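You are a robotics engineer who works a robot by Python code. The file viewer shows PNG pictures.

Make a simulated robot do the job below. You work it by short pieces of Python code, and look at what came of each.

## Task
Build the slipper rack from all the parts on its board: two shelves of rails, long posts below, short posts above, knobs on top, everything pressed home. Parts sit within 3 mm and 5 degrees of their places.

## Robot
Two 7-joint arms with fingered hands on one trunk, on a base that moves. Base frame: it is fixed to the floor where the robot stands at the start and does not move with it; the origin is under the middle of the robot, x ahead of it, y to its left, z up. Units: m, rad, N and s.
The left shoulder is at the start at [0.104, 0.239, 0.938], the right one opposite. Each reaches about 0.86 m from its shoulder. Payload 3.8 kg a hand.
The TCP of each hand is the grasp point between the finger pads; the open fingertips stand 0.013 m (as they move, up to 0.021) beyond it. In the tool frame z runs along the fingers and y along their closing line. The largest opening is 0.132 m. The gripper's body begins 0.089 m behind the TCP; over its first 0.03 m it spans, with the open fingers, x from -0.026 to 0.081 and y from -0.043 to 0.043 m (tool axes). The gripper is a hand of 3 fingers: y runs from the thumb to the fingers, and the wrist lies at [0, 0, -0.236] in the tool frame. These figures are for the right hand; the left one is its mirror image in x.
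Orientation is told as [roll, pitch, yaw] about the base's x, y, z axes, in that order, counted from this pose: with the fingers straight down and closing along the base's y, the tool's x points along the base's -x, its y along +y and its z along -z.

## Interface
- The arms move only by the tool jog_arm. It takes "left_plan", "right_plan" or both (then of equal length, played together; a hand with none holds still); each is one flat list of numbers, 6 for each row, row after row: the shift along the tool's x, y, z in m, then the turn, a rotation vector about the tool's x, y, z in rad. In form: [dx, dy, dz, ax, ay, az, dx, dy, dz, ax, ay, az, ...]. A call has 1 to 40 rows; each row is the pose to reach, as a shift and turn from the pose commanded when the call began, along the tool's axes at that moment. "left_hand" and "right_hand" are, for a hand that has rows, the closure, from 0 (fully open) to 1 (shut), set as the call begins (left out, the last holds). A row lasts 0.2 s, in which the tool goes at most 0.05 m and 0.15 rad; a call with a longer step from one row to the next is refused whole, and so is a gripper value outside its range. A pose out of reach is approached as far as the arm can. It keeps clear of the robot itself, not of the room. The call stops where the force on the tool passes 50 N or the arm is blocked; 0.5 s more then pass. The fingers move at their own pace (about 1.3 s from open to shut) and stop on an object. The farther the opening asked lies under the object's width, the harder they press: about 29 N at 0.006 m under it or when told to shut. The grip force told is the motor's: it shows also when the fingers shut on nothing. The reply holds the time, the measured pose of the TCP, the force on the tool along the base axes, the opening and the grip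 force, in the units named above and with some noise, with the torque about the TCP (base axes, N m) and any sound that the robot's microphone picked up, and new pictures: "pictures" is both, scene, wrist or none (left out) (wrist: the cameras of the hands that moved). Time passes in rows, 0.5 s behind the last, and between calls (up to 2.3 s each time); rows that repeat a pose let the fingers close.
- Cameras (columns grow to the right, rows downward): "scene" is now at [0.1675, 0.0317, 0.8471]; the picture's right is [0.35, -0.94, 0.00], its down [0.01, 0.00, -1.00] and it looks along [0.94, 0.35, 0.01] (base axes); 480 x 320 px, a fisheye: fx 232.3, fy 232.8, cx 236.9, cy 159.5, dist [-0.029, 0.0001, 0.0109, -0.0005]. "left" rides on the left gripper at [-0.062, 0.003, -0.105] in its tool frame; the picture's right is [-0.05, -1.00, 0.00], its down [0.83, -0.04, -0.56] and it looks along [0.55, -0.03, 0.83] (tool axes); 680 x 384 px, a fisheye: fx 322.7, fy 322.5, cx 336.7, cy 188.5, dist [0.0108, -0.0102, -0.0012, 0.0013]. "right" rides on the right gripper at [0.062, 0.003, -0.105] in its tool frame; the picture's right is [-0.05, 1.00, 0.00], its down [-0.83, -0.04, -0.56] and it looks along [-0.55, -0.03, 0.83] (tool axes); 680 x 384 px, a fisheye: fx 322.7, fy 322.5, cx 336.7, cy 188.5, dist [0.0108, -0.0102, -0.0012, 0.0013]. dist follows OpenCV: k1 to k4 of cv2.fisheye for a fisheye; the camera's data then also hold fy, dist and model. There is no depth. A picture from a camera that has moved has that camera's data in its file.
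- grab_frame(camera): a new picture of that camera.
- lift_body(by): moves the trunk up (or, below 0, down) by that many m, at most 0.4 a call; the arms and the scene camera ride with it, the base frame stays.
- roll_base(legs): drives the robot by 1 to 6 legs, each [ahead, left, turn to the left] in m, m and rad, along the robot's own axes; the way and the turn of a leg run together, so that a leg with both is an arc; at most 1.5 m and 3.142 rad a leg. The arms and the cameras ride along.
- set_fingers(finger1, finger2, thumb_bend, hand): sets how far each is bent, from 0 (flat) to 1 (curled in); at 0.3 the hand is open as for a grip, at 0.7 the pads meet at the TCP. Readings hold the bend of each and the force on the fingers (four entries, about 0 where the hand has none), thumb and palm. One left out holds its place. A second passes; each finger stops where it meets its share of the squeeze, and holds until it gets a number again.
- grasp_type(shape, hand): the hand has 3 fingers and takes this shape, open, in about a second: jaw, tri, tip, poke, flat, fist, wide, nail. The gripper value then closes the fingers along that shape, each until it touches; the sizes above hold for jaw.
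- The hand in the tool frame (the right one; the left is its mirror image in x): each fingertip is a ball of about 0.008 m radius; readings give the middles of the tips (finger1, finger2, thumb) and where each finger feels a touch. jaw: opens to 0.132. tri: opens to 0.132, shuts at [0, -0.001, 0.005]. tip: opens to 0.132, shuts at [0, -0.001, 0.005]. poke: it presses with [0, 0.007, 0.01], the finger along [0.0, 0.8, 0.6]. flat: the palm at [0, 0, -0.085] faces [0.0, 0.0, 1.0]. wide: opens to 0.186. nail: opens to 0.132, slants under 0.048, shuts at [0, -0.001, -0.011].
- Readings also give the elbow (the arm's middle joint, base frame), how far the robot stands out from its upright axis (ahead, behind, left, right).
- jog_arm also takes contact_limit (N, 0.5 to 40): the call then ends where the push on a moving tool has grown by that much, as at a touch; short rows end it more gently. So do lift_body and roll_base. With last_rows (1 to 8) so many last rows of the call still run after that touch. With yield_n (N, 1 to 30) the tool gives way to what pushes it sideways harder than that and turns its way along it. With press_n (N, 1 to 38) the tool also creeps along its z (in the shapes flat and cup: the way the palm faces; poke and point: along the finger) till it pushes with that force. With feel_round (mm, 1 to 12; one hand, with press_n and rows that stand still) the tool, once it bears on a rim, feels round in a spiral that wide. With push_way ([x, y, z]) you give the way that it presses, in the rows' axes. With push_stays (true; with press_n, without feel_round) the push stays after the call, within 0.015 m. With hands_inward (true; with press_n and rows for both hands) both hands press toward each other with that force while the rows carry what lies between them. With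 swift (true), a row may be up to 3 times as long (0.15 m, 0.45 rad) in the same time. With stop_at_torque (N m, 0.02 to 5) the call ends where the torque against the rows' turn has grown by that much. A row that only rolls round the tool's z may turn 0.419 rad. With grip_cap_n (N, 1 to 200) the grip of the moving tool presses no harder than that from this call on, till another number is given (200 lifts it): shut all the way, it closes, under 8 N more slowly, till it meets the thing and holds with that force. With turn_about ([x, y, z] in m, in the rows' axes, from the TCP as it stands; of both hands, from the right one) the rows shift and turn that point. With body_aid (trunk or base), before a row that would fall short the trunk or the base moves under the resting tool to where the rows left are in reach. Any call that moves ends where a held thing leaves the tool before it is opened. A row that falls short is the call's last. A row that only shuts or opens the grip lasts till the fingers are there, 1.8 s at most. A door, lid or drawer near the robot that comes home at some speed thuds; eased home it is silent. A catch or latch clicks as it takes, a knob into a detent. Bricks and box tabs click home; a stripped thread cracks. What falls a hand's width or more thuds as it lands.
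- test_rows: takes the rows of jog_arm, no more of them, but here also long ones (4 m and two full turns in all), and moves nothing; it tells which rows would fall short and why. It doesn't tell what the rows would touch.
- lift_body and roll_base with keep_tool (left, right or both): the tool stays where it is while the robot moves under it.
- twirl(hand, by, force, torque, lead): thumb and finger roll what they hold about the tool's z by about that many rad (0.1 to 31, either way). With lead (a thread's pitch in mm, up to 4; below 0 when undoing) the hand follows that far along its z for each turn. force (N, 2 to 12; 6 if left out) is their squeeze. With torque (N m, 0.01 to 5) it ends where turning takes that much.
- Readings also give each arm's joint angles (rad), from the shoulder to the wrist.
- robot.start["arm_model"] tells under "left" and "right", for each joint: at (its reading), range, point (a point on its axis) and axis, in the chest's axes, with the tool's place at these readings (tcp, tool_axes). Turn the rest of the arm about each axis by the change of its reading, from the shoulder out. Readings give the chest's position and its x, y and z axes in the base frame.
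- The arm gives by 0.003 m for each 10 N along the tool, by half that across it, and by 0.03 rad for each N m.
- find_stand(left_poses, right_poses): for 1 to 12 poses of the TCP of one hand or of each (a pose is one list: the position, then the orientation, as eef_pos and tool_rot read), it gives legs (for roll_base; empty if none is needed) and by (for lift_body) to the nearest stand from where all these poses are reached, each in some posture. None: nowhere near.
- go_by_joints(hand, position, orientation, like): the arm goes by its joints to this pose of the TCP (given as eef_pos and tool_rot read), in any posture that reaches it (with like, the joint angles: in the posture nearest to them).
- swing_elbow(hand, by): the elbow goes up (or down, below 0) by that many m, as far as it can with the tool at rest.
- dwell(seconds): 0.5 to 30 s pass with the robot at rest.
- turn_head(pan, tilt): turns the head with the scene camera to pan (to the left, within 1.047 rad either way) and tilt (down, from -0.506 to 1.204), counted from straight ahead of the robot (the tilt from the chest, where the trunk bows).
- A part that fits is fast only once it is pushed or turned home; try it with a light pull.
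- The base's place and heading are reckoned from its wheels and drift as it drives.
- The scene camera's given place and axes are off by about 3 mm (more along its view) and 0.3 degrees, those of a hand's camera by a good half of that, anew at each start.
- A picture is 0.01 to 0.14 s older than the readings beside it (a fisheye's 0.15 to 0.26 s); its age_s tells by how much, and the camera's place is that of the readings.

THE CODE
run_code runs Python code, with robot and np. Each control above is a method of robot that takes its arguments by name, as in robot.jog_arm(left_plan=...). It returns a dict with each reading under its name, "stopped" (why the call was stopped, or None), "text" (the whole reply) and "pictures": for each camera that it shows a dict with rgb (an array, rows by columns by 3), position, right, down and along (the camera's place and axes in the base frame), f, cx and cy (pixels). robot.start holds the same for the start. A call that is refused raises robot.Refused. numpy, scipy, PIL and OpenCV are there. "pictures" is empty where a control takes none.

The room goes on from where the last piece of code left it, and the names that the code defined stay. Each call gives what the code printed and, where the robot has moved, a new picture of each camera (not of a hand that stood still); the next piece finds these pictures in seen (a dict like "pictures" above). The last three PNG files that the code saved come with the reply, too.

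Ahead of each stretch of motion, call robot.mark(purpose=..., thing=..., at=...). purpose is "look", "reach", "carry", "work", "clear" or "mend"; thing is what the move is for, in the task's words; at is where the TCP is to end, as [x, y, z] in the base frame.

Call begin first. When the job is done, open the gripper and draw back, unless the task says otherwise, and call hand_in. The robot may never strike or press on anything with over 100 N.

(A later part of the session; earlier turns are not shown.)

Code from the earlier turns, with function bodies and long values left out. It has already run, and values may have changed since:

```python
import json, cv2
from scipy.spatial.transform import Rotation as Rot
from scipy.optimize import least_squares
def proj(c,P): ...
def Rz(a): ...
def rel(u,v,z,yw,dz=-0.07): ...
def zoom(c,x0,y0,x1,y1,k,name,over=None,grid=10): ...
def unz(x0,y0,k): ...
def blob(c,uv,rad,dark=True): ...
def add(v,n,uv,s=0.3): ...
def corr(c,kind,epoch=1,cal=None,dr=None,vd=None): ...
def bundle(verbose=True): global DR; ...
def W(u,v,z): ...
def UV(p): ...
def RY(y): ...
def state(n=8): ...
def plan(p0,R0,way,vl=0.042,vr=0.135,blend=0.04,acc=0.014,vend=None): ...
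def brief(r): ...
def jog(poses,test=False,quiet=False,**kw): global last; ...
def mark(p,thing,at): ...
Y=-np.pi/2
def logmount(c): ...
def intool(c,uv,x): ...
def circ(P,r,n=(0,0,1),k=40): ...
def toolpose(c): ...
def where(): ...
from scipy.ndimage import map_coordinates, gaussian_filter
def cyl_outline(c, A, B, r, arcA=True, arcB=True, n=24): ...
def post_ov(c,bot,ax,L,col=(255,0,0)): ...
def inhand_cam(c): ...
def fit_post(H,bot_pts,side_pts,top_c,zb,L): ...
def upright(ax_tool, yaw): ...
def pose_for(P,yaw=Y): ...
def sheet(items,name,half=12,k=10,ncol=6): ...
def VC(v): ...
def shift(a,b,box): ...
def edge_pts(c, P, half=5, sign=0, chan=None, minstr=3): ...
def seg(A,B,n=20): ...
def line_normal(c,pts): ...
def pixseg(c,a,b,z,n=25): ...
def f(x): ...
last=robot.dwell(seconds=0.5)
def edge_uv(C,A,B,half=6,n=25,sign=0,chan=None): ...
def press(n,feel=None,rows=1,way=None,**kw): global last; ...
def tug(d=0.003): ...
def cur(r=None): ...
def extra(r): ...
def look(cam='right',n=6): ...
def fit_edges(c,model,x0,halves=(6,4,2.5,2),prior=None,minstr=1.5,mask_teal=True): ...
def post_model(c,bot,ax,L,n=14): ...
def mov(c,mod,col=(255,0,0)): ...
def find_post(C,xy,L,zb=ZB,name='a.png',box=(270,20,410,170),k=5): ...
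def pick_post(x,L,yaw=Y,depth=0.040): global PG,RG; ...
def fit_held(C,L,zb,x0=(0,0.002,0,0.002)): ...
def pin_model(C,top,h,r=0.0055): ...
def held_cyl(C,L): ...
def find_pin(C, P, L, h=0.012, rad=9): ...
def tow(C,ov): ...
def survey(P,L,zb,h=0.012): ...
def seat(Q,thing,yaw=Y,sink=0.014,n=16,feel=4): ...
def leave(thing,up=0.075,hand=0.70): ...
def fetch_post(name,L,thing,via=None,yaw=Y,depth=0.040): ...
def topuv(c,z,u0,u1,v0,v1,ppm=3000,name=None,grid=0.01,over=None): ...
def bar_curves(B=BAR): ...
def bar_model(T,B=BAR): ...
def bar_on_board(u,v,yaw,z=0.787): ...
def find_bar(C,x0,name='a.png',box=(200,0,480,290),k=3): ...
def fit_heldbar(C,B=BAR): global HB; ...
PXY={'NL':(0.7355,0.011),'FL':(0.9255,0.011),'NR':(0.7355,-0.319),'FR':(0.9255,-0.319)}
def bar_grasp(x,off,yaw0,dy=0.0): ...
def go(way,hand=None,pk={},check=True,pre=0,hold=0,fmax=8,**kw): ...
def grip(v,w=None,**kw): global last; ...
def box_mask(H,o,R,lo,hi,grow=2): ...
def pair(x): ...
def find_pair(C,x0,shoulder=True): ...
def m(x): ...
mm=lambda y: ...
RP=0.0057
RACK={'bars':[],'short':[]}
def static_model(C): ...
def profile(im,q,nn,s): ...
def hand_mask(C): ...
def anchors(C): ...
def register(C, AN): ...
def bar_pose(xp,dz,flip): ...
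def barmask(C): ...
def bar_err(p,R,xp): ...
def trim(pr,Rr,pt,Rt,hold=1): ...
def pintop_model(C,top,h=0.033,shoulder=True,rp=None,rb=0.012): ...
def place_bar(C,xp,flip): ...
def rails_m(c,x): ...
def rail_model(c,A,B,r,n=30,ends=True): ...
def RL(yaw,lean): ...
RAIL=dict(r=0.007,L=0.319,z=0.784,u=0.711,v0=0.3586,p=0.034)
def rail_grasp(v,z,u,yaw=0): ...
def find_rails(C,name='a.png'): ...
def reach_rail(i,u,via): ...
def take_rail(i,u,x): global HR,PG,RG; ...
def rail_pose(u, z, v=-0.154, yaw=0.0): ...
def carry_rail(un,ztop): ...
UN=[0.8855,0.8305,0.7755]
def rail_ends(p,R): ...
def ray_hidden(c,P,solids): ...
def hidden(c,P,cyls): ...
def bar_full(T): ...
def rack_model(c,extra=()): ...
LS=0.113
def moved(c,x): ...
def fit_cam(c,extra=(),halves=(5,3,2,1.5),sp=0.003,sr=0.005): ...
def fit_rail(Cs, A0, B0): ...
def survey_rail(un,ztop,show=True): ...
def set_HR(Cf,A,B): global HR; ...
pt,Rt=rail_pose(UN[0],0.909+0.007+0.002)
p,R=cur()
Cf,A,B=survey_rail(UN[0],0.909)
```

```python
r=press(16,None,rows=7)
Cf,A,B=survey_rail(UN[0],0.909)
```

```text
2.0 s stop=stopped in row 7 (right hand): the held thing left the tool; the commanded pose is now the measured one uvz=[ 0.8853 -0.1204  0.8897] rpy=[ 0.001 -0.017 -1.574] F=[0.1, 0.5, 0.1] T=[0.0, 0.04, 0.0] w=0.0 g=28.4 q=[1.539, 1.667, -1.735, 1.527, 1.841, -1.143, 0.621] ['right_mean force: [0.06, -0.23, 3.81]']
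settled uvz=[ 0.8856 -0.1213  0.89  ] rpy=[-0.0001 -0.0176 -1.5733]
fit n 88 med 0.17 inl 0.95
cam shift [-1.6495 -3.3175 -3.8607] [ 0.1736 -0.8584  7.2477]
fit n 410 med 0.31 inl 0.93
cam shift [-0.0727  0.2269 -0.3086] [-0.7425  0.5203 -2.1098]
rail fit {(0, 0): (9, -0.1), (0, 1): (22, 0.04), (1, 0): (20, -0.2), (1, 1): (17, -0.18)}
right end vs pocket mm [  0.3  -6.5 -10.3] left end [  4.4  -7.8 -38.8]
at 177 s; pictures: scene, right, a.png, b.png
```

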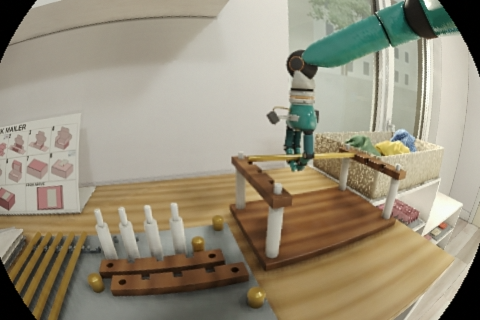

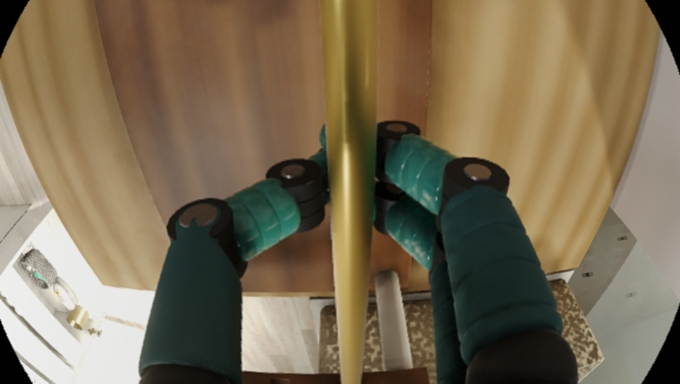

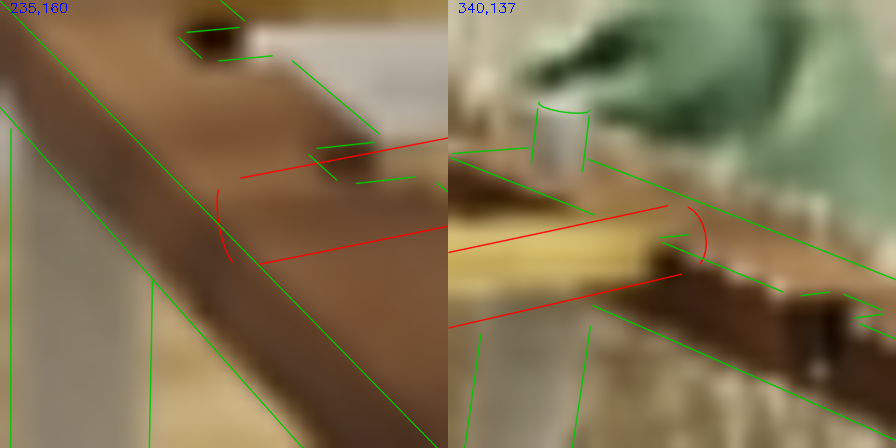

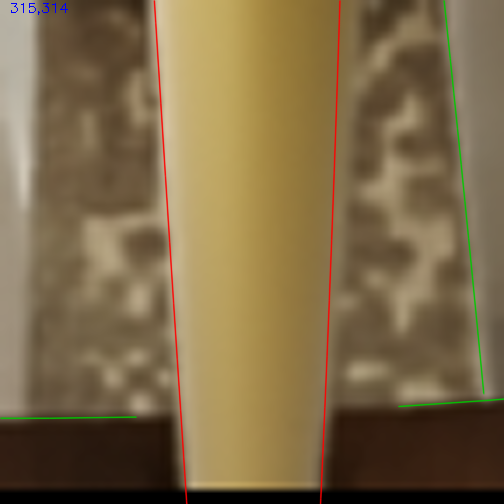

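```python
print(last['right_fingertips'],last['right_finger forces'],last.get('right_touch'),last['right_bend'])
C=look(); Sx=look('scene')
zoom(Sx,230,130,380,200,10,'a.png')
Sf=fit_cam(Sx,halves=(3,2,1.5,1.2))
A,B=fit_rail([C,Sf],W(0.8855,-0.3135,0.903),W(0.887,0.0055,0.918)); print(UV(A),UV(B))
zoom(Sf,230,130,380,200,10,'b.png',mov(Sf,rail_model(Sf,A,B,.007)))
p,R=cur(); print(R.T@(A+(B-A)*0.6-p))
```

```text
[[0.0117, 0.0007, 0.0027], [-0.0115, 0.0018, 0.0022], [0.0001, 0.0, 0.0007]] [0.0, 0.0, 0.1, 0.0, 0.0, 0.1] None [0.73, 0.73, 0.76]
fit n 417 med 0.31 inl 0.92
cam shift [ 0.0137  0.3238 -0.4361] [-0.96    0.4073 -2.469 ]
rail fit {(0, 0): (13, 0.02), (0, 1): (10, 0.25), (1, 0): (28, 0.12), (1, 1): (29, 0.1), (1, 3): (6, -0.01)}
[ 0.8864 -0.3104  0.9039] [0.8867 0.0083 0.9188]
[ 0.0017  0.001  -0.0228]
at 177 s; pictures: a.png, b.png
```

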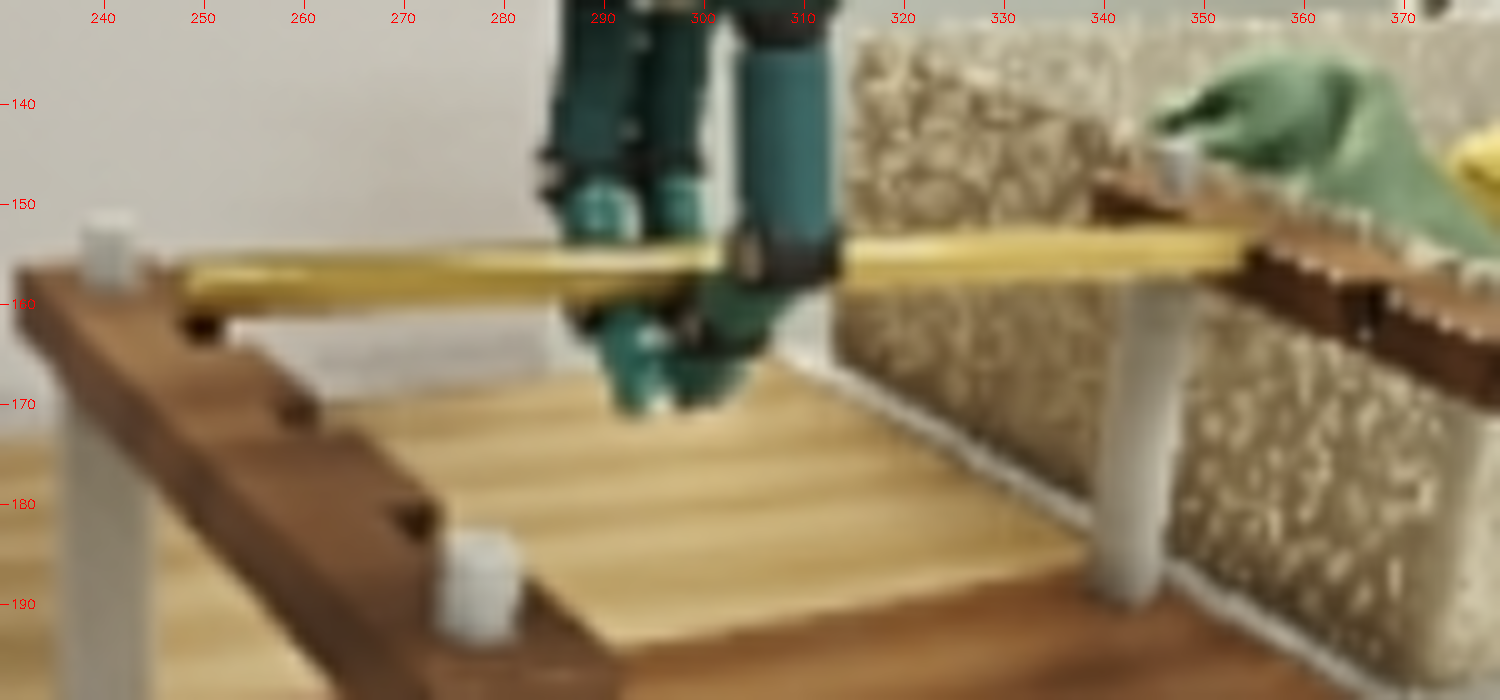

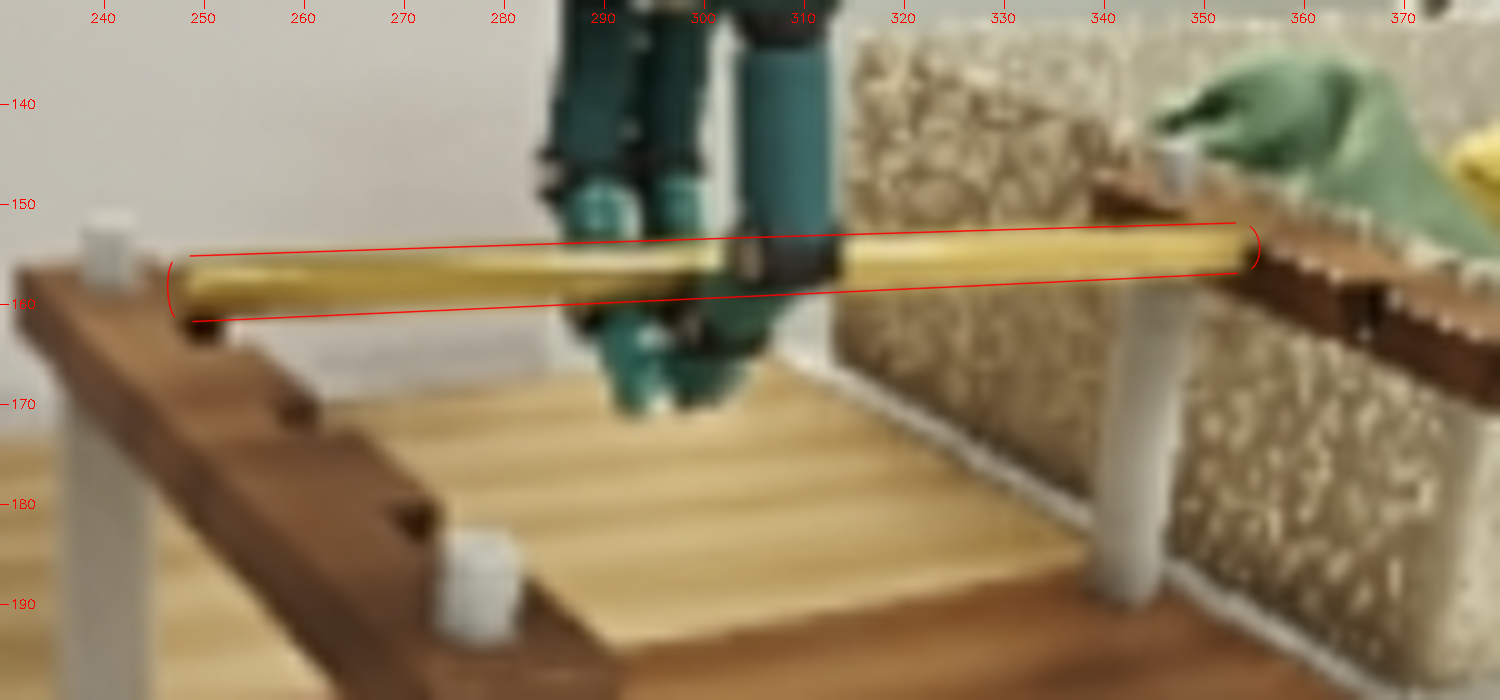

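```python
p,R=cur(); mark('mend','rail',p+W(0,-0.005,-0.014))
d=W(0,-0.005,0)
jog([(p+d*.5,R),(p+d,R),(p+d,R)]+[(p+d-[0,0,z],R) for z in(0.003,0.006,0.009,0.012,0.014,0.014)])
C=look(); Sx=look('scene'); Sf=fit_cam(Sx,halves=(3,2,1.5,1.2))
A,B=fit_rail([C,Sf],W(0.8855,-0.3135,0.903),W(0.8855,0.0055,0.905)); print(UV(A),UV(B))
zoom(Sf,230,130,380,200,10,'b.png',mov(Sf,rail_model(Sf,A,B,.007)))
```

```text
stop=None uvz=[ 0.8871 -0.1268  0.8738] rpy=[-0.001 -0.018 -1.573] F=[-0.2, 0.3, -0.2] T=[0.01, -0.03, 0.0] w=0.0 g=28.9 q=[1.506, 1.655, -1.74, 1.511, 1.845, -1.11, 0.606] []
fit n 415 med 0.3 inl 0.93
cam shift [-0.11    0.1554 -0.2877] [-0.7846  0.3523 -2.1914]
rail fit {(0, 0): (10, -0.09), (0, 1): (6, -0.25), (1, 0): (31, 0.14), (1, 1): (29, 0.03), (1, 2): (1, 0.84), (1, 3): (5, -0.0)}
[ 0.8902 -0.3085  0.9027] [0.882  0.0099 0.9205]
at 179 s; pictures: scene, right, b.png
```

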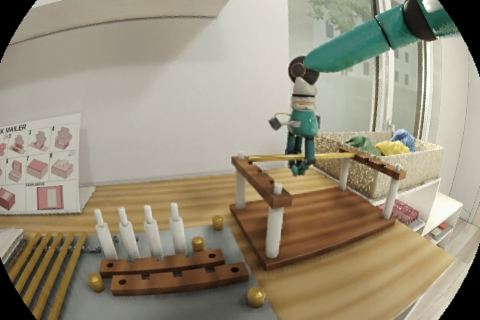

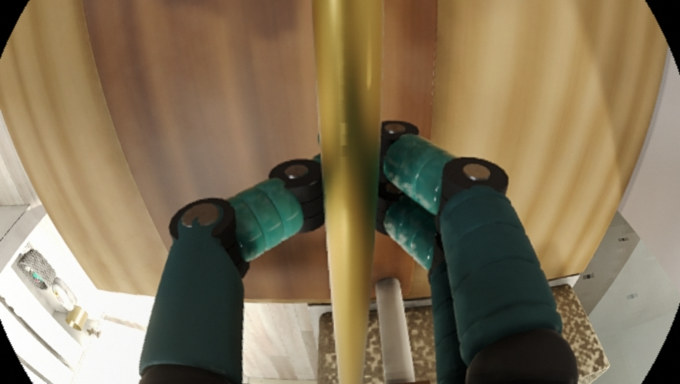

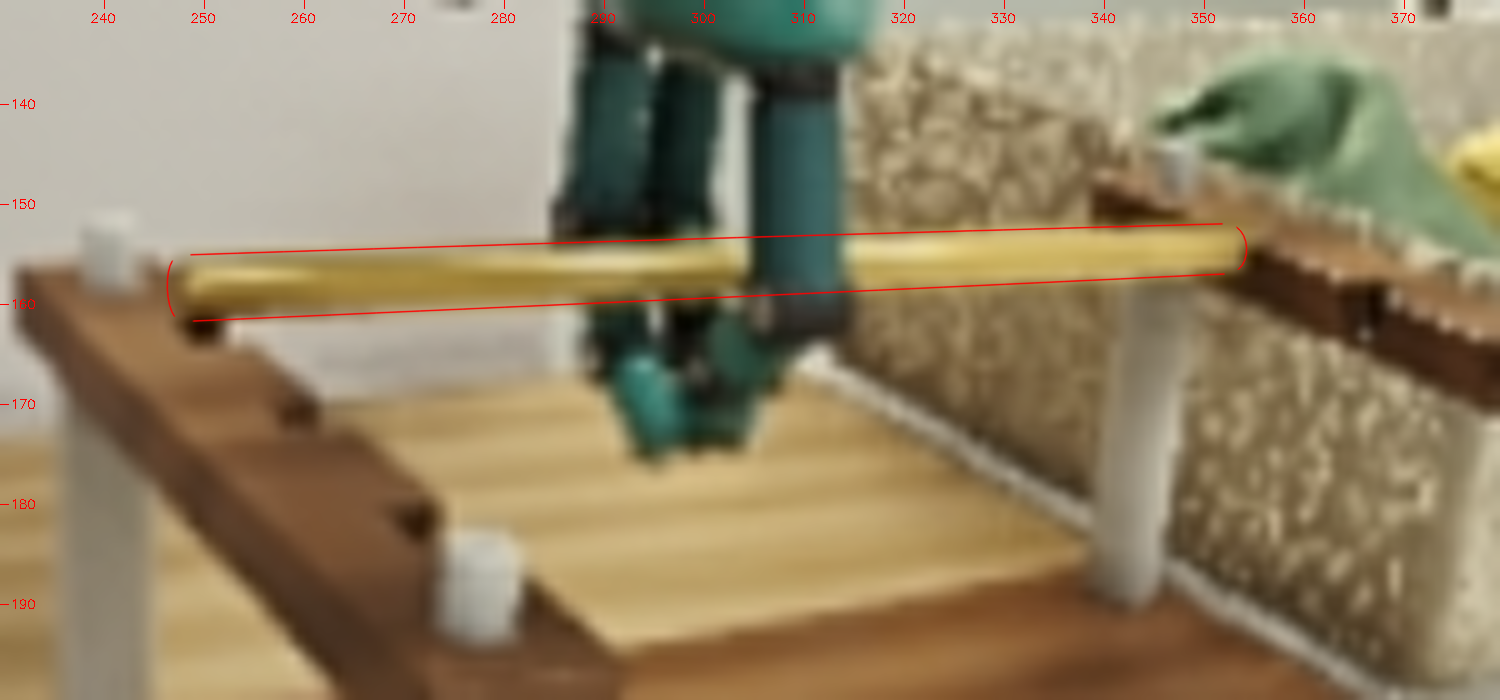

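```python
def rail_in_tool(C,z0,y0=0.0,slope=0.0,halves=(12,8,5,3,2)):
    H=dict(C['H']); H['mask']=None; H['mask']=hand_mask(H)
    def m(x):
        o=np.array([0,x[0],x[1]]); a=np.array([1,x[2],x[3]]); return rail_model(H,o-a*0.16,o+a*0.06,0.007,n=60,ends=False)[0],[None]
    x=fit_edges(H,m,[y0,z0,0,slope],halves=halves,prior=[.01,.01,.03,.03],minstr=4); print('rail in tool y,z,dy,dz',x*1000); return x,mov(H,m(x)),H
p,R=cur(); zr=0.903+0.013*(UV(p)[1]+0.311)/0.319; print(zr)
x,ov,H=rail_in_tool(C,p[2]-zr,0.0,-0.06,halves=(8,5,3,2))
ro=p+R@np.array([0,x[0],x[1]]); print(UV(ro))
ax=W(0,1,0.041); ax/=np.linalg.norm(ax); Rg=RY(Y); Rg=Rot.from_rotvec(np.cross(Rg[:,0],ax)).as_matrix()@Rg
g=np.r_[ro[:2],zr]-0.0045*Rg[:,2]+0.0003*Rg[:,1]
mark('mend','rail',g)
go([(g,Rg)],hand=0.76,pre=2,hold=1,pk=dict(vl=0.012,acc=0.006))
C=look(); x,ov,H=rail_in_tool(C,0.0045,halves=(8,5,3,2)); zoom(H,250,0,450,384,2,'a.png',ov)
```

```text
0.9104787970754927
fit n 80 med 0.27 inl 0.94
rail in tool y,z,dy,dz [  1.827   -9.4767  13.1718 109.2706]
[ 0.8879 -0.1273  0.884 ]
test: 9 every row is in reach
stop=None uvz=[ 0.8885 -0.1271  0.9161] rpy=[-0.001  0.042 -1.573] F=[0.7, 0.6, 0.5] T=[-0.02, -0.01, 0.0] w=0.0301 g=0.0 q=[1.541, 1.716, -1.684, 1.511, 1.904, -1.18, 0.548] []
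fit n 109 med 0.25 inl 0.87
rail in tool y,z,dy,dz [ 1.8552  3.5042 23.1242 36.8562]
at 182 s; pictures: scene, right, a.png
```

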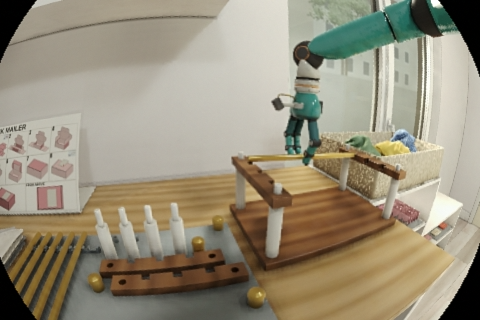

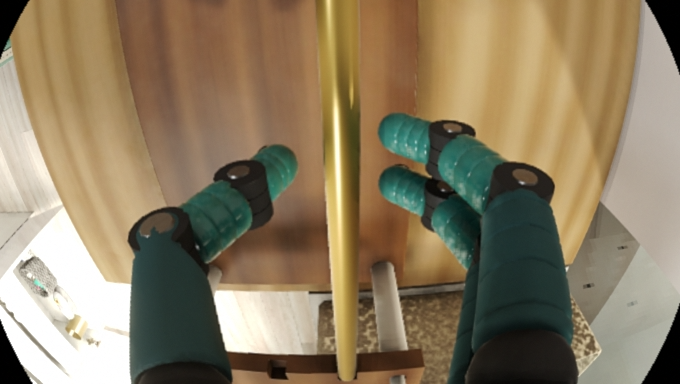

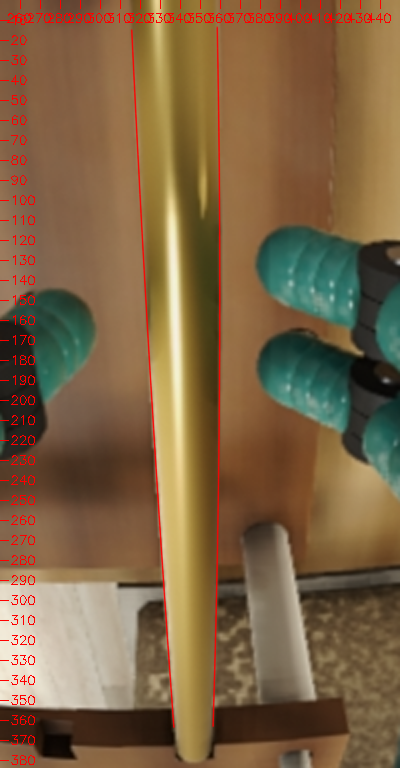

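```python
HR=(np.array([-0.027,x[0]-0.027*x[2],x[1]]),np.array([1,x[2],0.0])/np.hypot(1,x[2]))
Cf,A,B=survey_rail(UN[0],0.909); set_HR(Cf,A,B)
```

```text
fit n 127 med 0.28 inl 0.88
cam shift [-0.953  -0.5128 -2.7691] [-1.7084 -3.9279  0.4111]
fit n 405 med 0.3 inl 0.93
cam shift [-0.0819  0.0236 -0.3736] [-0.5949  0.1819 -2.0469]
rail fit {(0, 0): (24, 0.13), (0, 1): (25, 0.13), (0, 2): (7, -0.11), (1, 0): (27, 0.1), (1, 1): (32, 0.01), (1, 2): (2, 0.12), (1, 3): (5, -0.08)}
right end vs pocket mm [ -0.2   0.8 -11.4] left end [6.9 0.4 0.7]
HR (array([-0.0255,  0.0013,  0.0013]), array([0.9998, 0.022 , 0.0022]))
at 182 s; pictures: a.png, b.png
```

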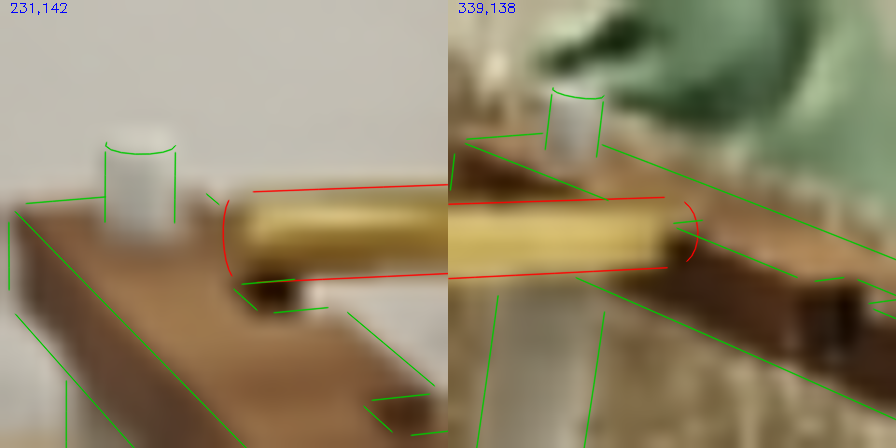

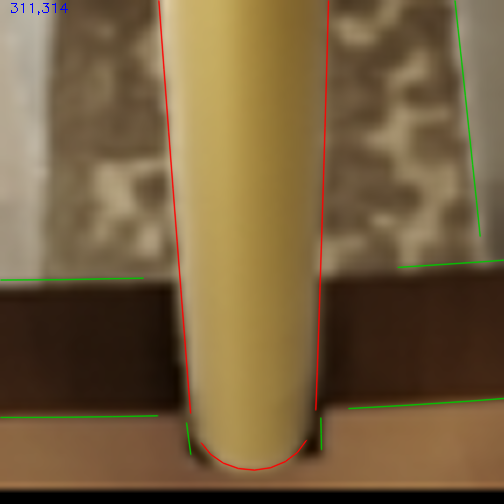

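```python
p,R=cur(); mark('mend','rail',p+W(-0.009,0,0.001))
jog([(p+W(-d,0,0.001),R) for d in(0.003,0.0055,0.007,0.008,0.009,0.009,0.009)])
C=look(); Sx=look('scene'); Sf=fit_cam(Sx,halves=(3,2,1.5,1.2)); Cf=fit_cam(C)
A,B=fit_rail([Cf,Sf],W(0.8855,-0.3135,0.903),W(0.8855,0.0055,0.905)); print(UV(A),UV(B))
zoom(Sf,230,130,380,200,10,'b.png',mov(Sf,rail_model(Sf,A,B,.007)))
```

```text
stop=None uvz=[ 0.8807 -0.1265  0.9161] rpy=[ 0.     0.04  -1.573] F=[0.2, -0.2, -0.1] T=[0.02, -0.01, 0.0] w=0.0309 g=0.0 q=[1.543, 1.74, -1.681, 1.557, 1.892, -1.178, 0.571] ['right_mean force: [-0.02, 0.39, 0.24]']
fit n 421 med 0.29 inl 0.91
cam shift [-0.0346  0.054  -0.5354] [-1.1122  0.2123 -2.2044]
fit n 149 med 0.31 inl 0.89
cam shift [-2.608  -0.7405 -1.8653] [-1.0549 -4.7285  1.8456]
rail fit {(0, 0): (15, 0.19), (0, 1): (23, 0.11), (0, 2): (5, -0.03), (1, 0): (26, 0.28), (1, 1): (31, 0.23)}
[ 0.8857 -0.3146  0.9035] [0.8859 0.0044 0.9051]
at 183 s; pictures: scene, right, b.png
```

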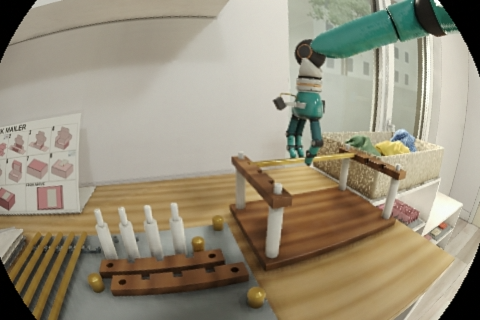

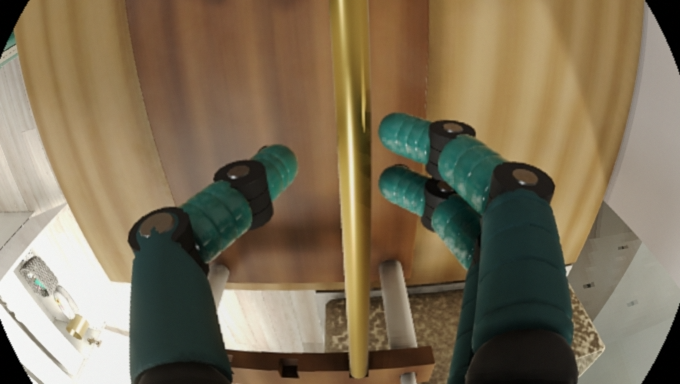

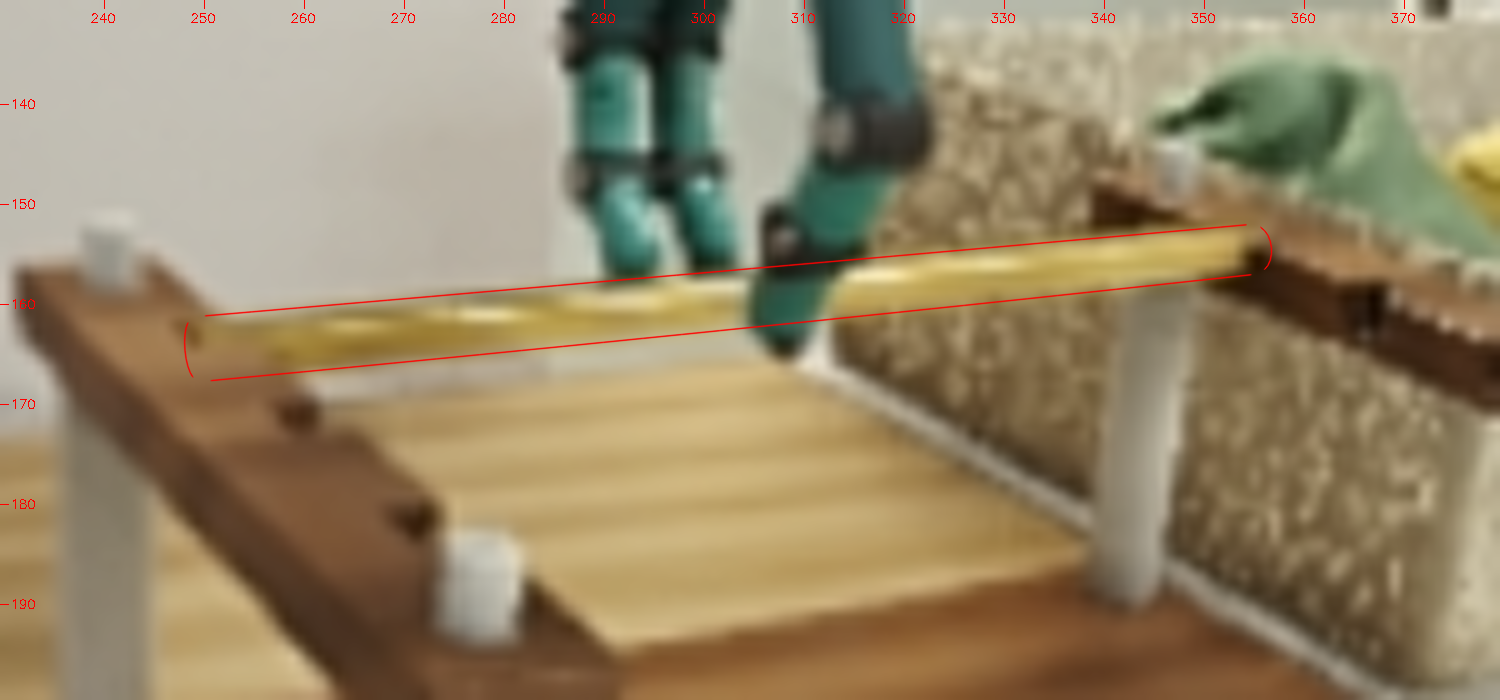

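```python
RACK['rails'].append((UN[0],0.903))
p,R=cur(); x,ov,H=rail_in_tool(C,0.012,0.005,-0.04,halves=(6,4,3,2)); ur=UV(p+R@np.array([0,x[0],0.012]))[0]; print(ur)
mark('work','rail',W(ur,-0.154,0.92))
go([(W(ur,-0.135,0.929),RY(Y),0.008),(W(ur,-0.154,0.927),RY(Y))],pk=dict(vl=0.015,acc=0.008))
r=press(20,None,rows=10,right_hand=0.985); print(r['right_fingertips'],r['right_finger forces'],r.get('right_touch'))
C=look(); Sx=look('scene'); Sf=fit_cam(Sx,halves=(3,2,1.5,1.2)); Cf=fit_cam(C)
A,B=fit_rail([Cf,Sf],W(0.8855,-0.3135,0.903),W(0.8855,0.0055,0.903)); print(UV(A),UV(B))
zoom(Sf,230,130,380,200,10,'b.png')
```

```text
fit n 101 med 0.24 inl 0.88
rail in tool y,z,dy,dz [ 7.2909 15.735   3.272  97.5916]
0.8878009159213675
test: 5 every row is in reach
stop=None uvz=[ 0.8863 -0.1548  0.9268] rpy=[ 0.002  0.003 -1.572] F=[0.9, -0.7, -0.3] T=[0.01, 0.01, 0.01] w=0.0309 g=0.1 q=[1.541, 1.759, -1.67, 1.506, 1.878, -1.227, 0.518] []
3.0 s stop=None uvz=[ 0.8865 -0.1543  0.9207] rpy=[ 0.007  0.003 -1.574] F=[-1.0, -1.9, 20.3] T=[-0.02, 0.09, 0.0] w=0.0001 g=5.0 q=[1.524, 1.752, -1.669, 1.501, 1.878, -1.208, 0.517] ['right_mean force: [-0.72, -1.03, 15.44]']
settled uvz=[ 0.8865 -0.1548  0.9212] rpy=[ 0.0062  0.0034 -1.5731]
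[[0.0119, 0.0076, 0.006], [-0.0118, 0.0067, 0.0051], [-0.0003, -0.0043, 0.0038]] [6.2, 3.6, 0.0, 0.0, 15.9, 0.0] [[0.0081, 0.0054, 0.0138], [-0.0121, 0.0048, 0.0142], [-0.0003, -0.0058, 0.0129]]
fit n 399 med 0.27 inl 0.94
cam shift [-0.7923  0.0211  0.0015] [-0.585   0.2234 -1.2115]
fit n 141 med 0.31 inl 0.89
cam shift [-1.707   0.4106 -0.5759] [-0.7865 -4.8339  0.2457]
rail fit {(0, 0): (5, 0.09), (0, 1): (18, 0.07), (0, 2): (5, 0.09), (1, 0): (31, 0.05), (1, 1): (6, 0.32), (1, 3): (1, 1.21)}
[ 0.8846 -0.314   0.9038] [0.887  0.005  0.9045]
at 188 s; pictures: scene, right, b.png
```

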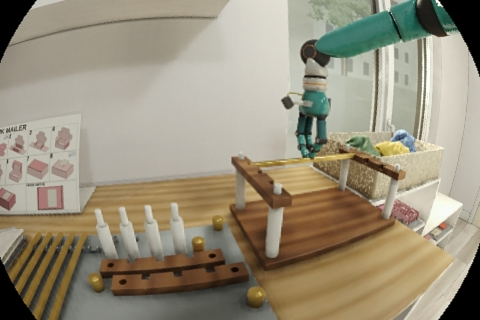

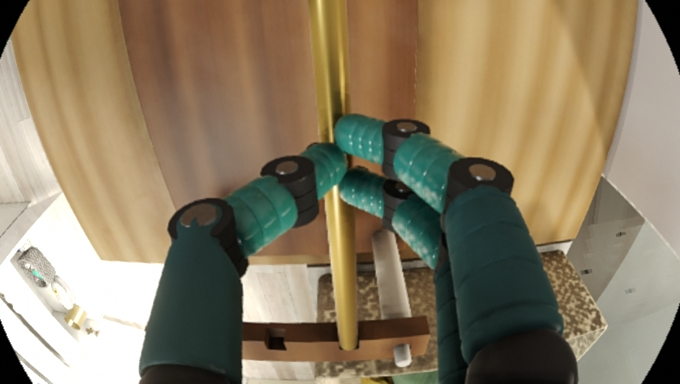

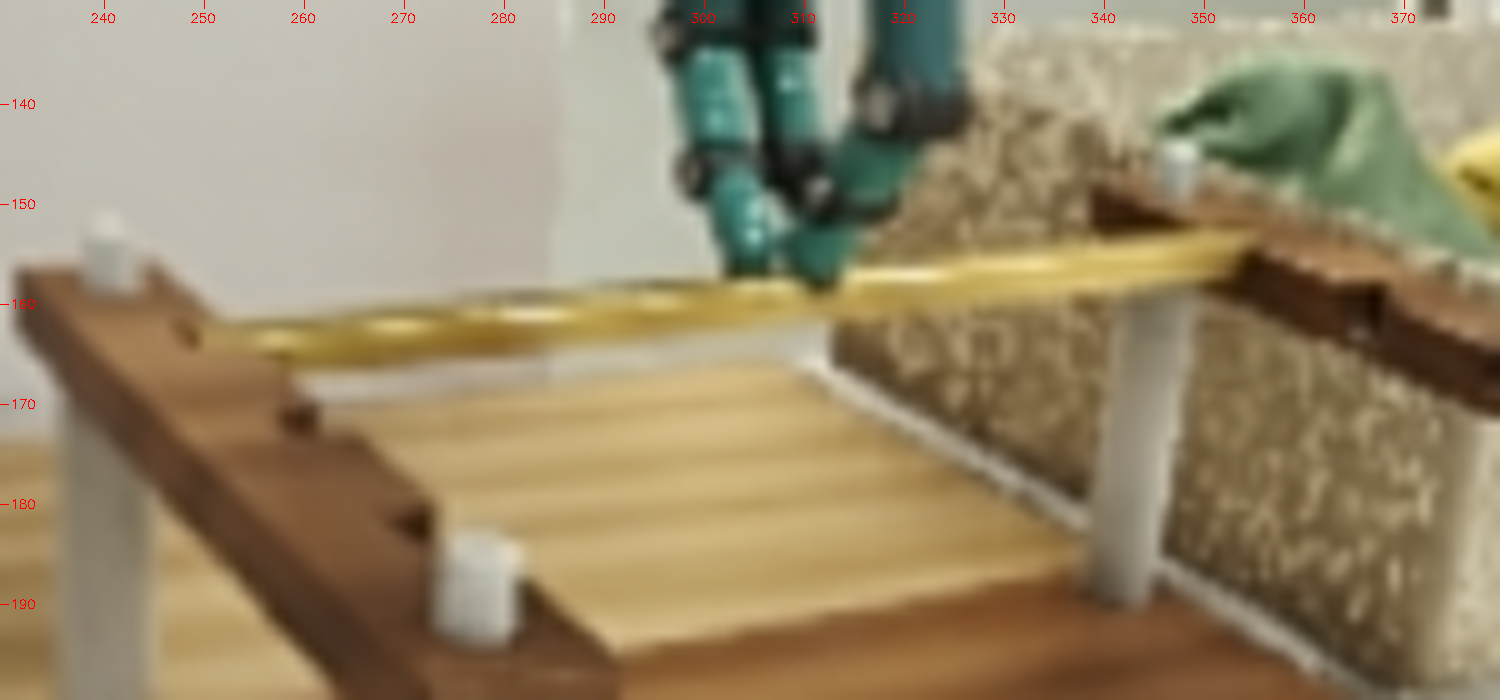

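```python
LEAN=-0.30
def leave(thing,up=0.075,hand=0.70,pre=1):
    p,R=cur(); mark('clear',thing,p+[0,0,up]); go([(p+[0,0,up],R)],hand=hand,pre=pre,pk=dict(vend=0.035))
def via_rails(z): return [(W(0.76,0.02,z),RY(Y+0.6),0.08),(W(0.69,0.28,z-0.04),RL(-0.1,-0.2),0.06)]
leave('rail',0.035,hand=None,pre=0)
C,x=reach_rail(1,0.685,via_rails(0.97))
assert np.abs(x[:2]).max()<0.004
take_rail(1,0.685,x); HR0=HR[0][0]
carry_rail(UN[1],0.909)
Cf,A,B=survey_rail(UN[1],0.909); set_HR(Cf,A,B); print(HR0)
```

```text
test: 3 every row is in reach
stop=None uvz=[ 0.8876 -0.1542  0.9481] rpy=[ 0.004  0.001 -1.573] F=[-0.5, 0.2, 0.1] T=[0.01, -0.01, -0.04] w=0.0001 g=9.6 q=[1.56, 1.777, -1.628, 1.504, 1.874, -1.29, 0.517] []
test: 23 every row is in reach
stop=None uvz=[0.6823 0.3822 0.8134] rpy=[0.298 0.002 0.007] F=[0.7, 0.0, -0.2] T=[-0.01, 0.0, 0.02] w=0.0226 g=0.1 q=[1.557, 0.667, -1.548, 1.607, 1.379, -0.953, 0.255] ['right_mean force: [-0.15, -0.4, 0.24]']
fit n 185 med 0.18 inl 0.97
rails dv,dz,yaw [ 0.8456 -0.0378  1.4354]
test: 5 every row is in reach
stop=None uvz=[0.6853 0.3899 0.789 ] rpy=[ 0.305  0.001 -0.001] F=[0.0, -1.1, 4.0] T=[-0.08, -0.03, -0.01] w=0.0227 g=0.1 q=[1.517, 0.614, -1.559, 1.529, 1.347, -0.918, 0.241] []
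fit n 184 med 0.2 inl 0.95
rails dv,dz,yaw [-0.5932 -0.3818  0.0312]
rail in tool before closing [-26.2118  -0.2578   5.5778]
stop=None uvz=[0.6838 0.3909 0.7864] rpy=[ 0.305  0.001 -0.003] F=[-1.7, 0.2, -1.1] T=[0.01, 0.03, 0.01] w=0.0099 g=29.2 q=[1.515, 0.613, -1.559, 1.527, 1.347, -0.916, 0.241] [[0.0119, 0.0118, 0.0051], [-0.012, 0.0116, 0.0052], [0.0, -0.0126, 0.0031]] [11.8, 11.5, 0.0, 0.0, 23.4, 0.1] ['right_mean force: [-0.18, -0.09, 0.96]']
test: 26 every row is in reach
stop=None uvz=[ 0.8297 -0.1256  0.929 ] rpy=[ 0.002 -0.002 -1.575] F=[0.5, 0.5, -0.2] T=[0.02, 0.02, 0.03] w=0.0106 g=28.6 q=[1.449, 1.859, -1.548, 1.799, 1.798, -1.213, 0.728] ['right_mean force: [-0.01, 0.04, -0.55]']
fit n 135 med 0.25 inl 0.94
cam shift [ 1.1091  3.7173 -1.1371] [-7.548   1.296   0.2953]
fit n 404 med 0.29 inl 0.93
cam shift [-0.0977  0.1373 -0.3419] [-0.587   0.3237 -2.3341]
rail fit {(0, 0): (25, 0.0), (0, 1): (19, 0.0), (0, 2): (7, -0.12), (1, 0): (29, 0.13), (1, 1): (33, 0.03), (1, 2): (7, 0.49), (1, 3): (4, 0.2)}
right end vs pocket mm [ 0.3 -2.5  7.6] left end [ 0.8 -2.5 10.1]
HR (array([-0.0328,  0.0008,  0.0044]), array([ 0.9999, -0.0029, -0.0169]))
-0.02621181755866375
at 201 s; pictures: scene, right, a.png, b.png
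```

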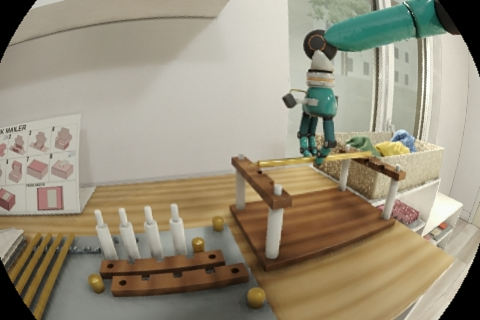

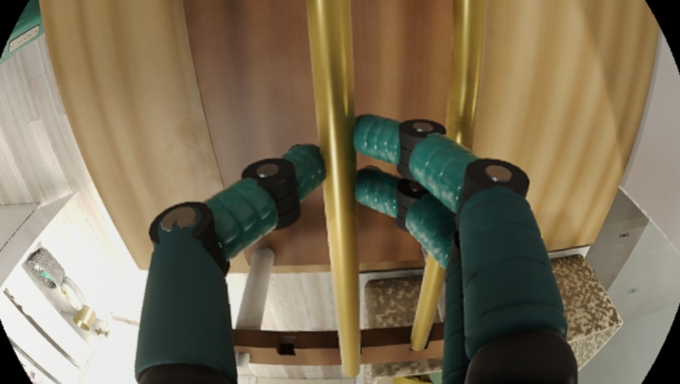

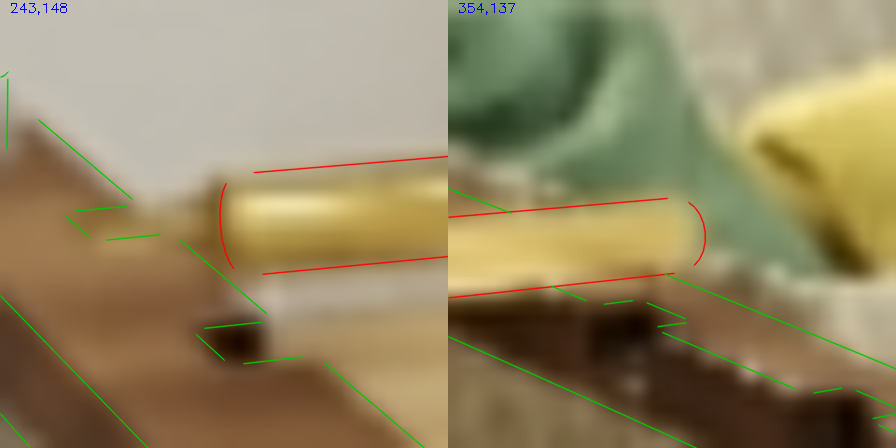

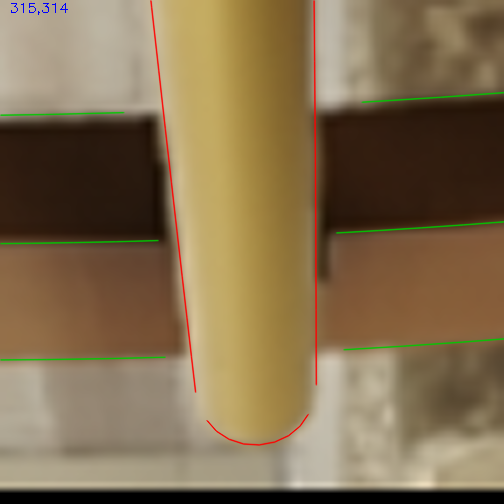

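```python
Sbg=Sf   # picture from before this rail came
Sn=fit_cam(look('scene',12),[('cyl',A,B,0.010)],halves=(3,2,1.5,1.2))
def aligned(bg,c,box=(228,150,300,215)):
    x0,y0,x1,y1=box; a=c['rgb'].astype(np.float32); b=bg['rgb'].astype(np.float32); s=shift(c,bg,(228,185,300,250))
    b=cv2.warpAffine(b,np.float32([[1,0,s[0]],[0,1,s[1]]]),(480,320),flags=cv2.INTER_CUBIC|cv2.WARP_INVERSE_MAP); b*=np.median(a[190:250,230:300],(0,1))/np.median(b[190:250,230:300],(0,1)); return b
b=aligned(Sbg,Sn); D=dict(Sn); D['rgb']=np.clip(128+2*(Sn['rgb']-b),0,255).astype(np.uint8)
its=[]
for c in(Sn,D):
    ov=[]
    for dv,col in((0,(255,0,0)),(0.0025,(0,0,255)),(0.005,(0,255,255))):
        ov+=[(circ(B+W(0,dv,0),0.0066,W(0,1,0)),col),(circ(A+W(0,dv,0),0.0066,W(0,1,0)),col)]
    its+=[('',c,proj(c,B)[0],ov),('',c,proj(c,B)[0],[]),('',c,proj(c,A)[0],ov),('',c,proj(c,A)[0],[])]
sheet(its,'a.png',9,20,4)
```

```text
fit n 406 med 0.29 inl 0.92
cam shift [-0.0463  0.1501 -0.3785] [-0.6759  0.3568 -2.4052]
at 201 s; pictures: a.png
```

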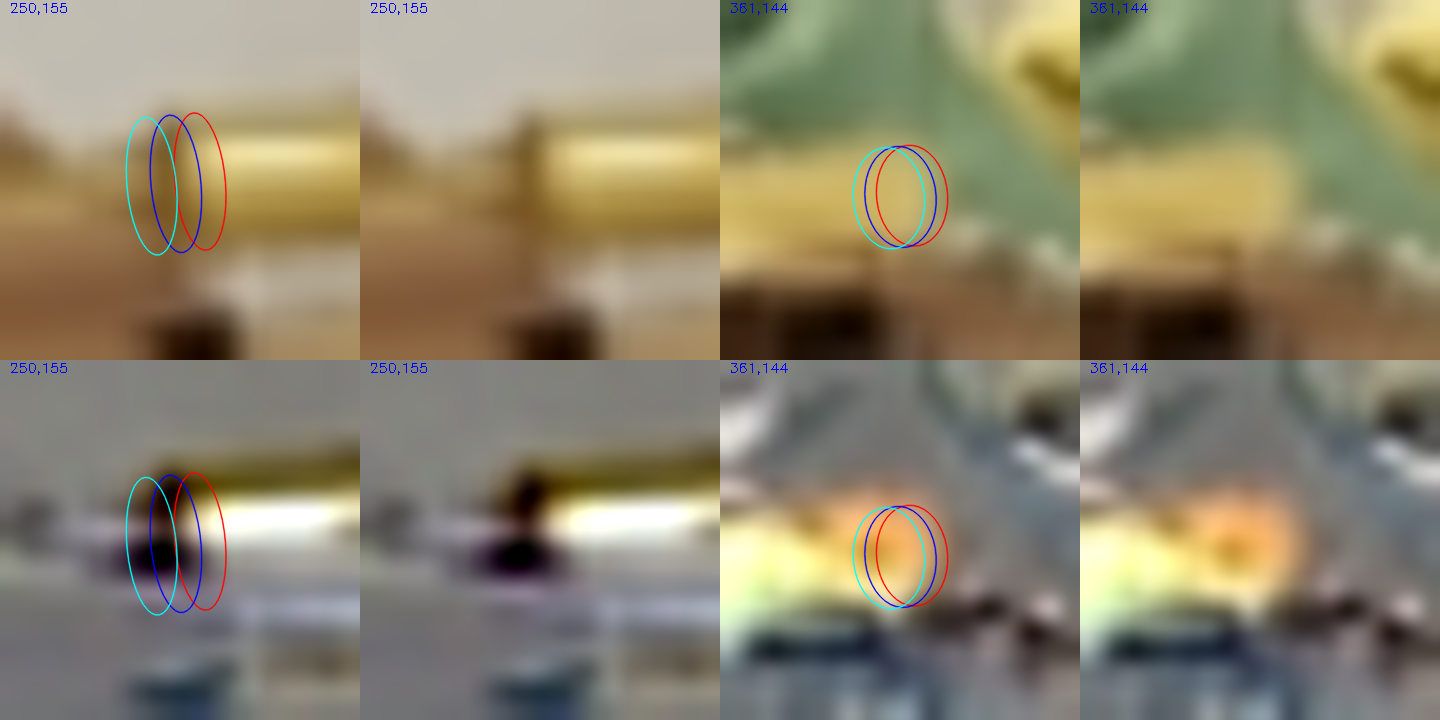

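```python
def lower_rail(Cf,A,B,un,ztop):
    set_HR(Cf,A,B); p,R=cur(); way=[]
    for dz in(0.002,-0.0145):
        pt,Rt=rail_pose(un,ztop+0.007+dz); way.append((p+pt-Cf['p'],Rt@Cf['R'].T@R,0.001))
    mark('work','rail',way[-1][0])
    r=go(way,pk=dict(vl=0.0035,acc=0.003),contact_limit=4)
    C=look(); Sx=look('scene'); A0,B0=rail_ends(C['p'],C['R']); ex=[('cyl',A0,B0,0.010)]; Sf=fit_cam(Sx,ex,halves=(3,2,1.5,1.2)); Cf=fit_cam(C,ex)
    A,B=fit_rail([Cf,Sf],A0,B0); d=(np.array([A[2],B[2]])-ztop-0.007)*1000; print('ends sunk mm',d.round(1),'u',UV(A)[0].round(4),UV(B)[0].round(4))
    a,b=proj(Sf,[B,A]); zoom(Sf,int(a[0])-25,int(min(a[1],b[1]))-22,int(b[0])+25,int(max(a[1],b[1]))+22,7,'a.png',grid=0); return d
A=A+W(0,0.003,0);B=B+W(0,0.003,0)
d=lower_rail(Cf,A,B,UN[1],0.909)
```

```text
HR (array([-0.0298,  0.0008,  0.0044]), array([ 0.9999, -0.0029, -0.0169]))
test: 8 every row is in reach
stop=stopped in row 7 (right hand): the force on the tool changed by as much as was asked; the commanded pose now lies on the row's line, as far along as the tool got uvz=[ 0.8284 -0.126   0.9138] rpy=[ 0.    -0.005 -1.569] F=[0.7, -0.2, -0.4] T=[0.04, -0.02, 0.01] w=0.0107 g=29.5 q=[1.417, 1.841, -1.557, 1.796, 1.782, -1.176, 0.73] []
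fit n 388 med 0.23 inl 0.93
cam shift [ 2.9915 -0.3727  0.1658] [-0.7363  3.1791 -3.6485]
fit n 140 med 0.25 inl 0.9
cam shift [ 1.3942  0.3748 -2.1152] [-5.147   0.8555 -1.697 ]
rail fit {(0, 0): (19, 0.09), (0, 1): (16, 0.08), (0, 2): (9, -0.08), (1, 0): (20, 0.82), (1, 1): (32, 0.21), (1, 2): (5, 0.33), (1, 3): (3, -0.02)}
ends sunk mm [-9.1 -5.2] u 0.8297 0.8307
at 203 s; pictures: scene, right, a.png
```

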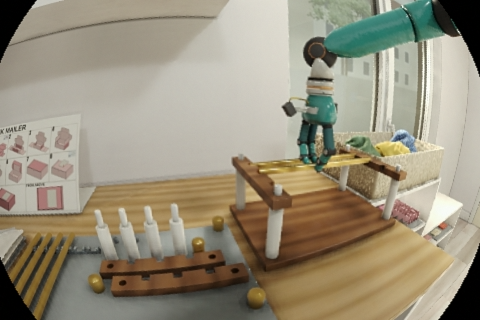

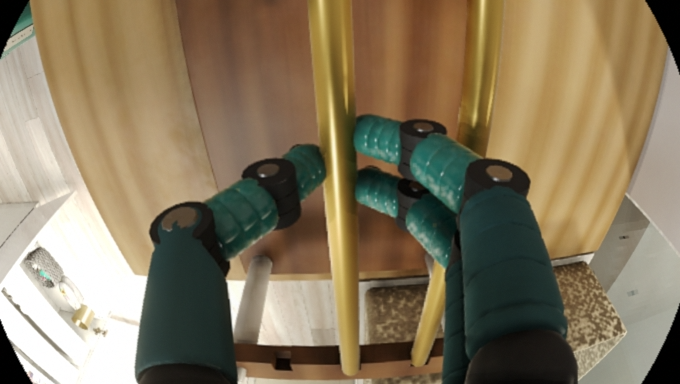

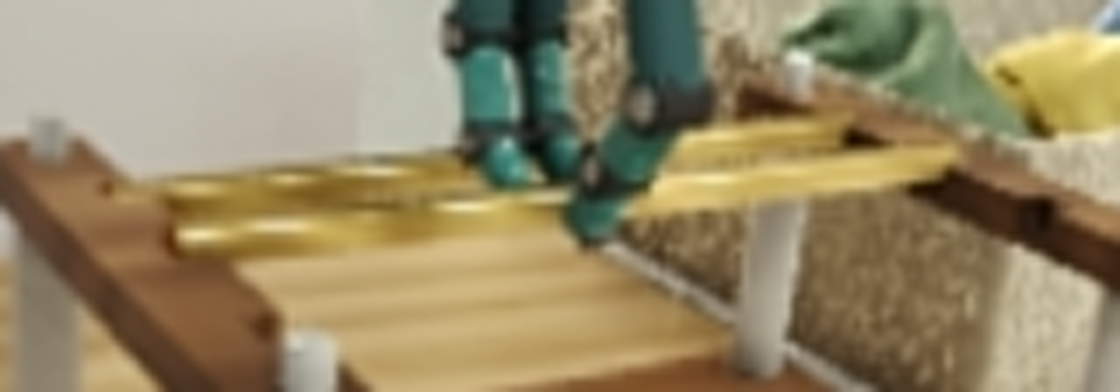

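```python
def rail_depth(ztop,show=True):
    C=look(); Sx=look('scene'); A0,B0=rail_ends(C['p'],C['R']); ex=[('cyl',A0,B0,0.010)]; Sf=fit_cam(Sx,ex,halves=(3,2,1.5,1.2)); Cf=fit_cam(C,ex)
    A,B=fit_rail([Cf,Sf],A0,B0); d=(np.array([A[2],B[2]])-ztop-0.007)*1000; print('ends sunk mm',d.round(1),'u',UV(A)[0].round(4),UV(B)[0].round(4))
    a,b=proj(Sf,[B,A])
    if show: zoom(Sf,int(a[0])-25,int(min(a[1],b[1]))-22,int(b[0])+25,int(max(a[1],b[1]))+22,7,'a.png',grid=0)
    return d
r=press(5,None,rows=5); d=rail_depth(0.909)
```

```text
1.3 s stop=None uvz=[ 0.8293 -0.1256  0.9075] rpy=[ 0.    -0.007 -1.571] F=[3.0, 0.4, 0.4] T=[-0.01, 0.0, 0.05] w=0.0107 g=29.1 q=[1.407, 1.836, -1.562, 1.796, 1.777, -1.162, 0.735] ['right_mean force: [3.19, 0.56, 0.71]']
settled uvz=[ 0.8298 -0.127   0.9077] rpy=[-0.0009 -0.0078 -1.5704]
fit n 392 med 0.25 inl 0.95
cam shift [ 1.0898 -0.1992  0.2152] [-0.8149  1.4815 -2.0318]
fit n 120 med 0.25 inl 0.92
cam shift [-0.0376 -0.6493 -0.2621] [-0.4675  0.2248 -2.1739]
rail fit {(0, 0): (19, 0.09), (0, 1): (18, 0.06), (0, 2): (3, 0.01), (1, 0): (28, 0.26), (1, 1): (28, 0.25), (1, 3): (1, 0.45)}
ends sunk mm [-13.6  -9.6] u 0.8297 0.8311
at 205 s; pictures: scene, right, a.png
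```

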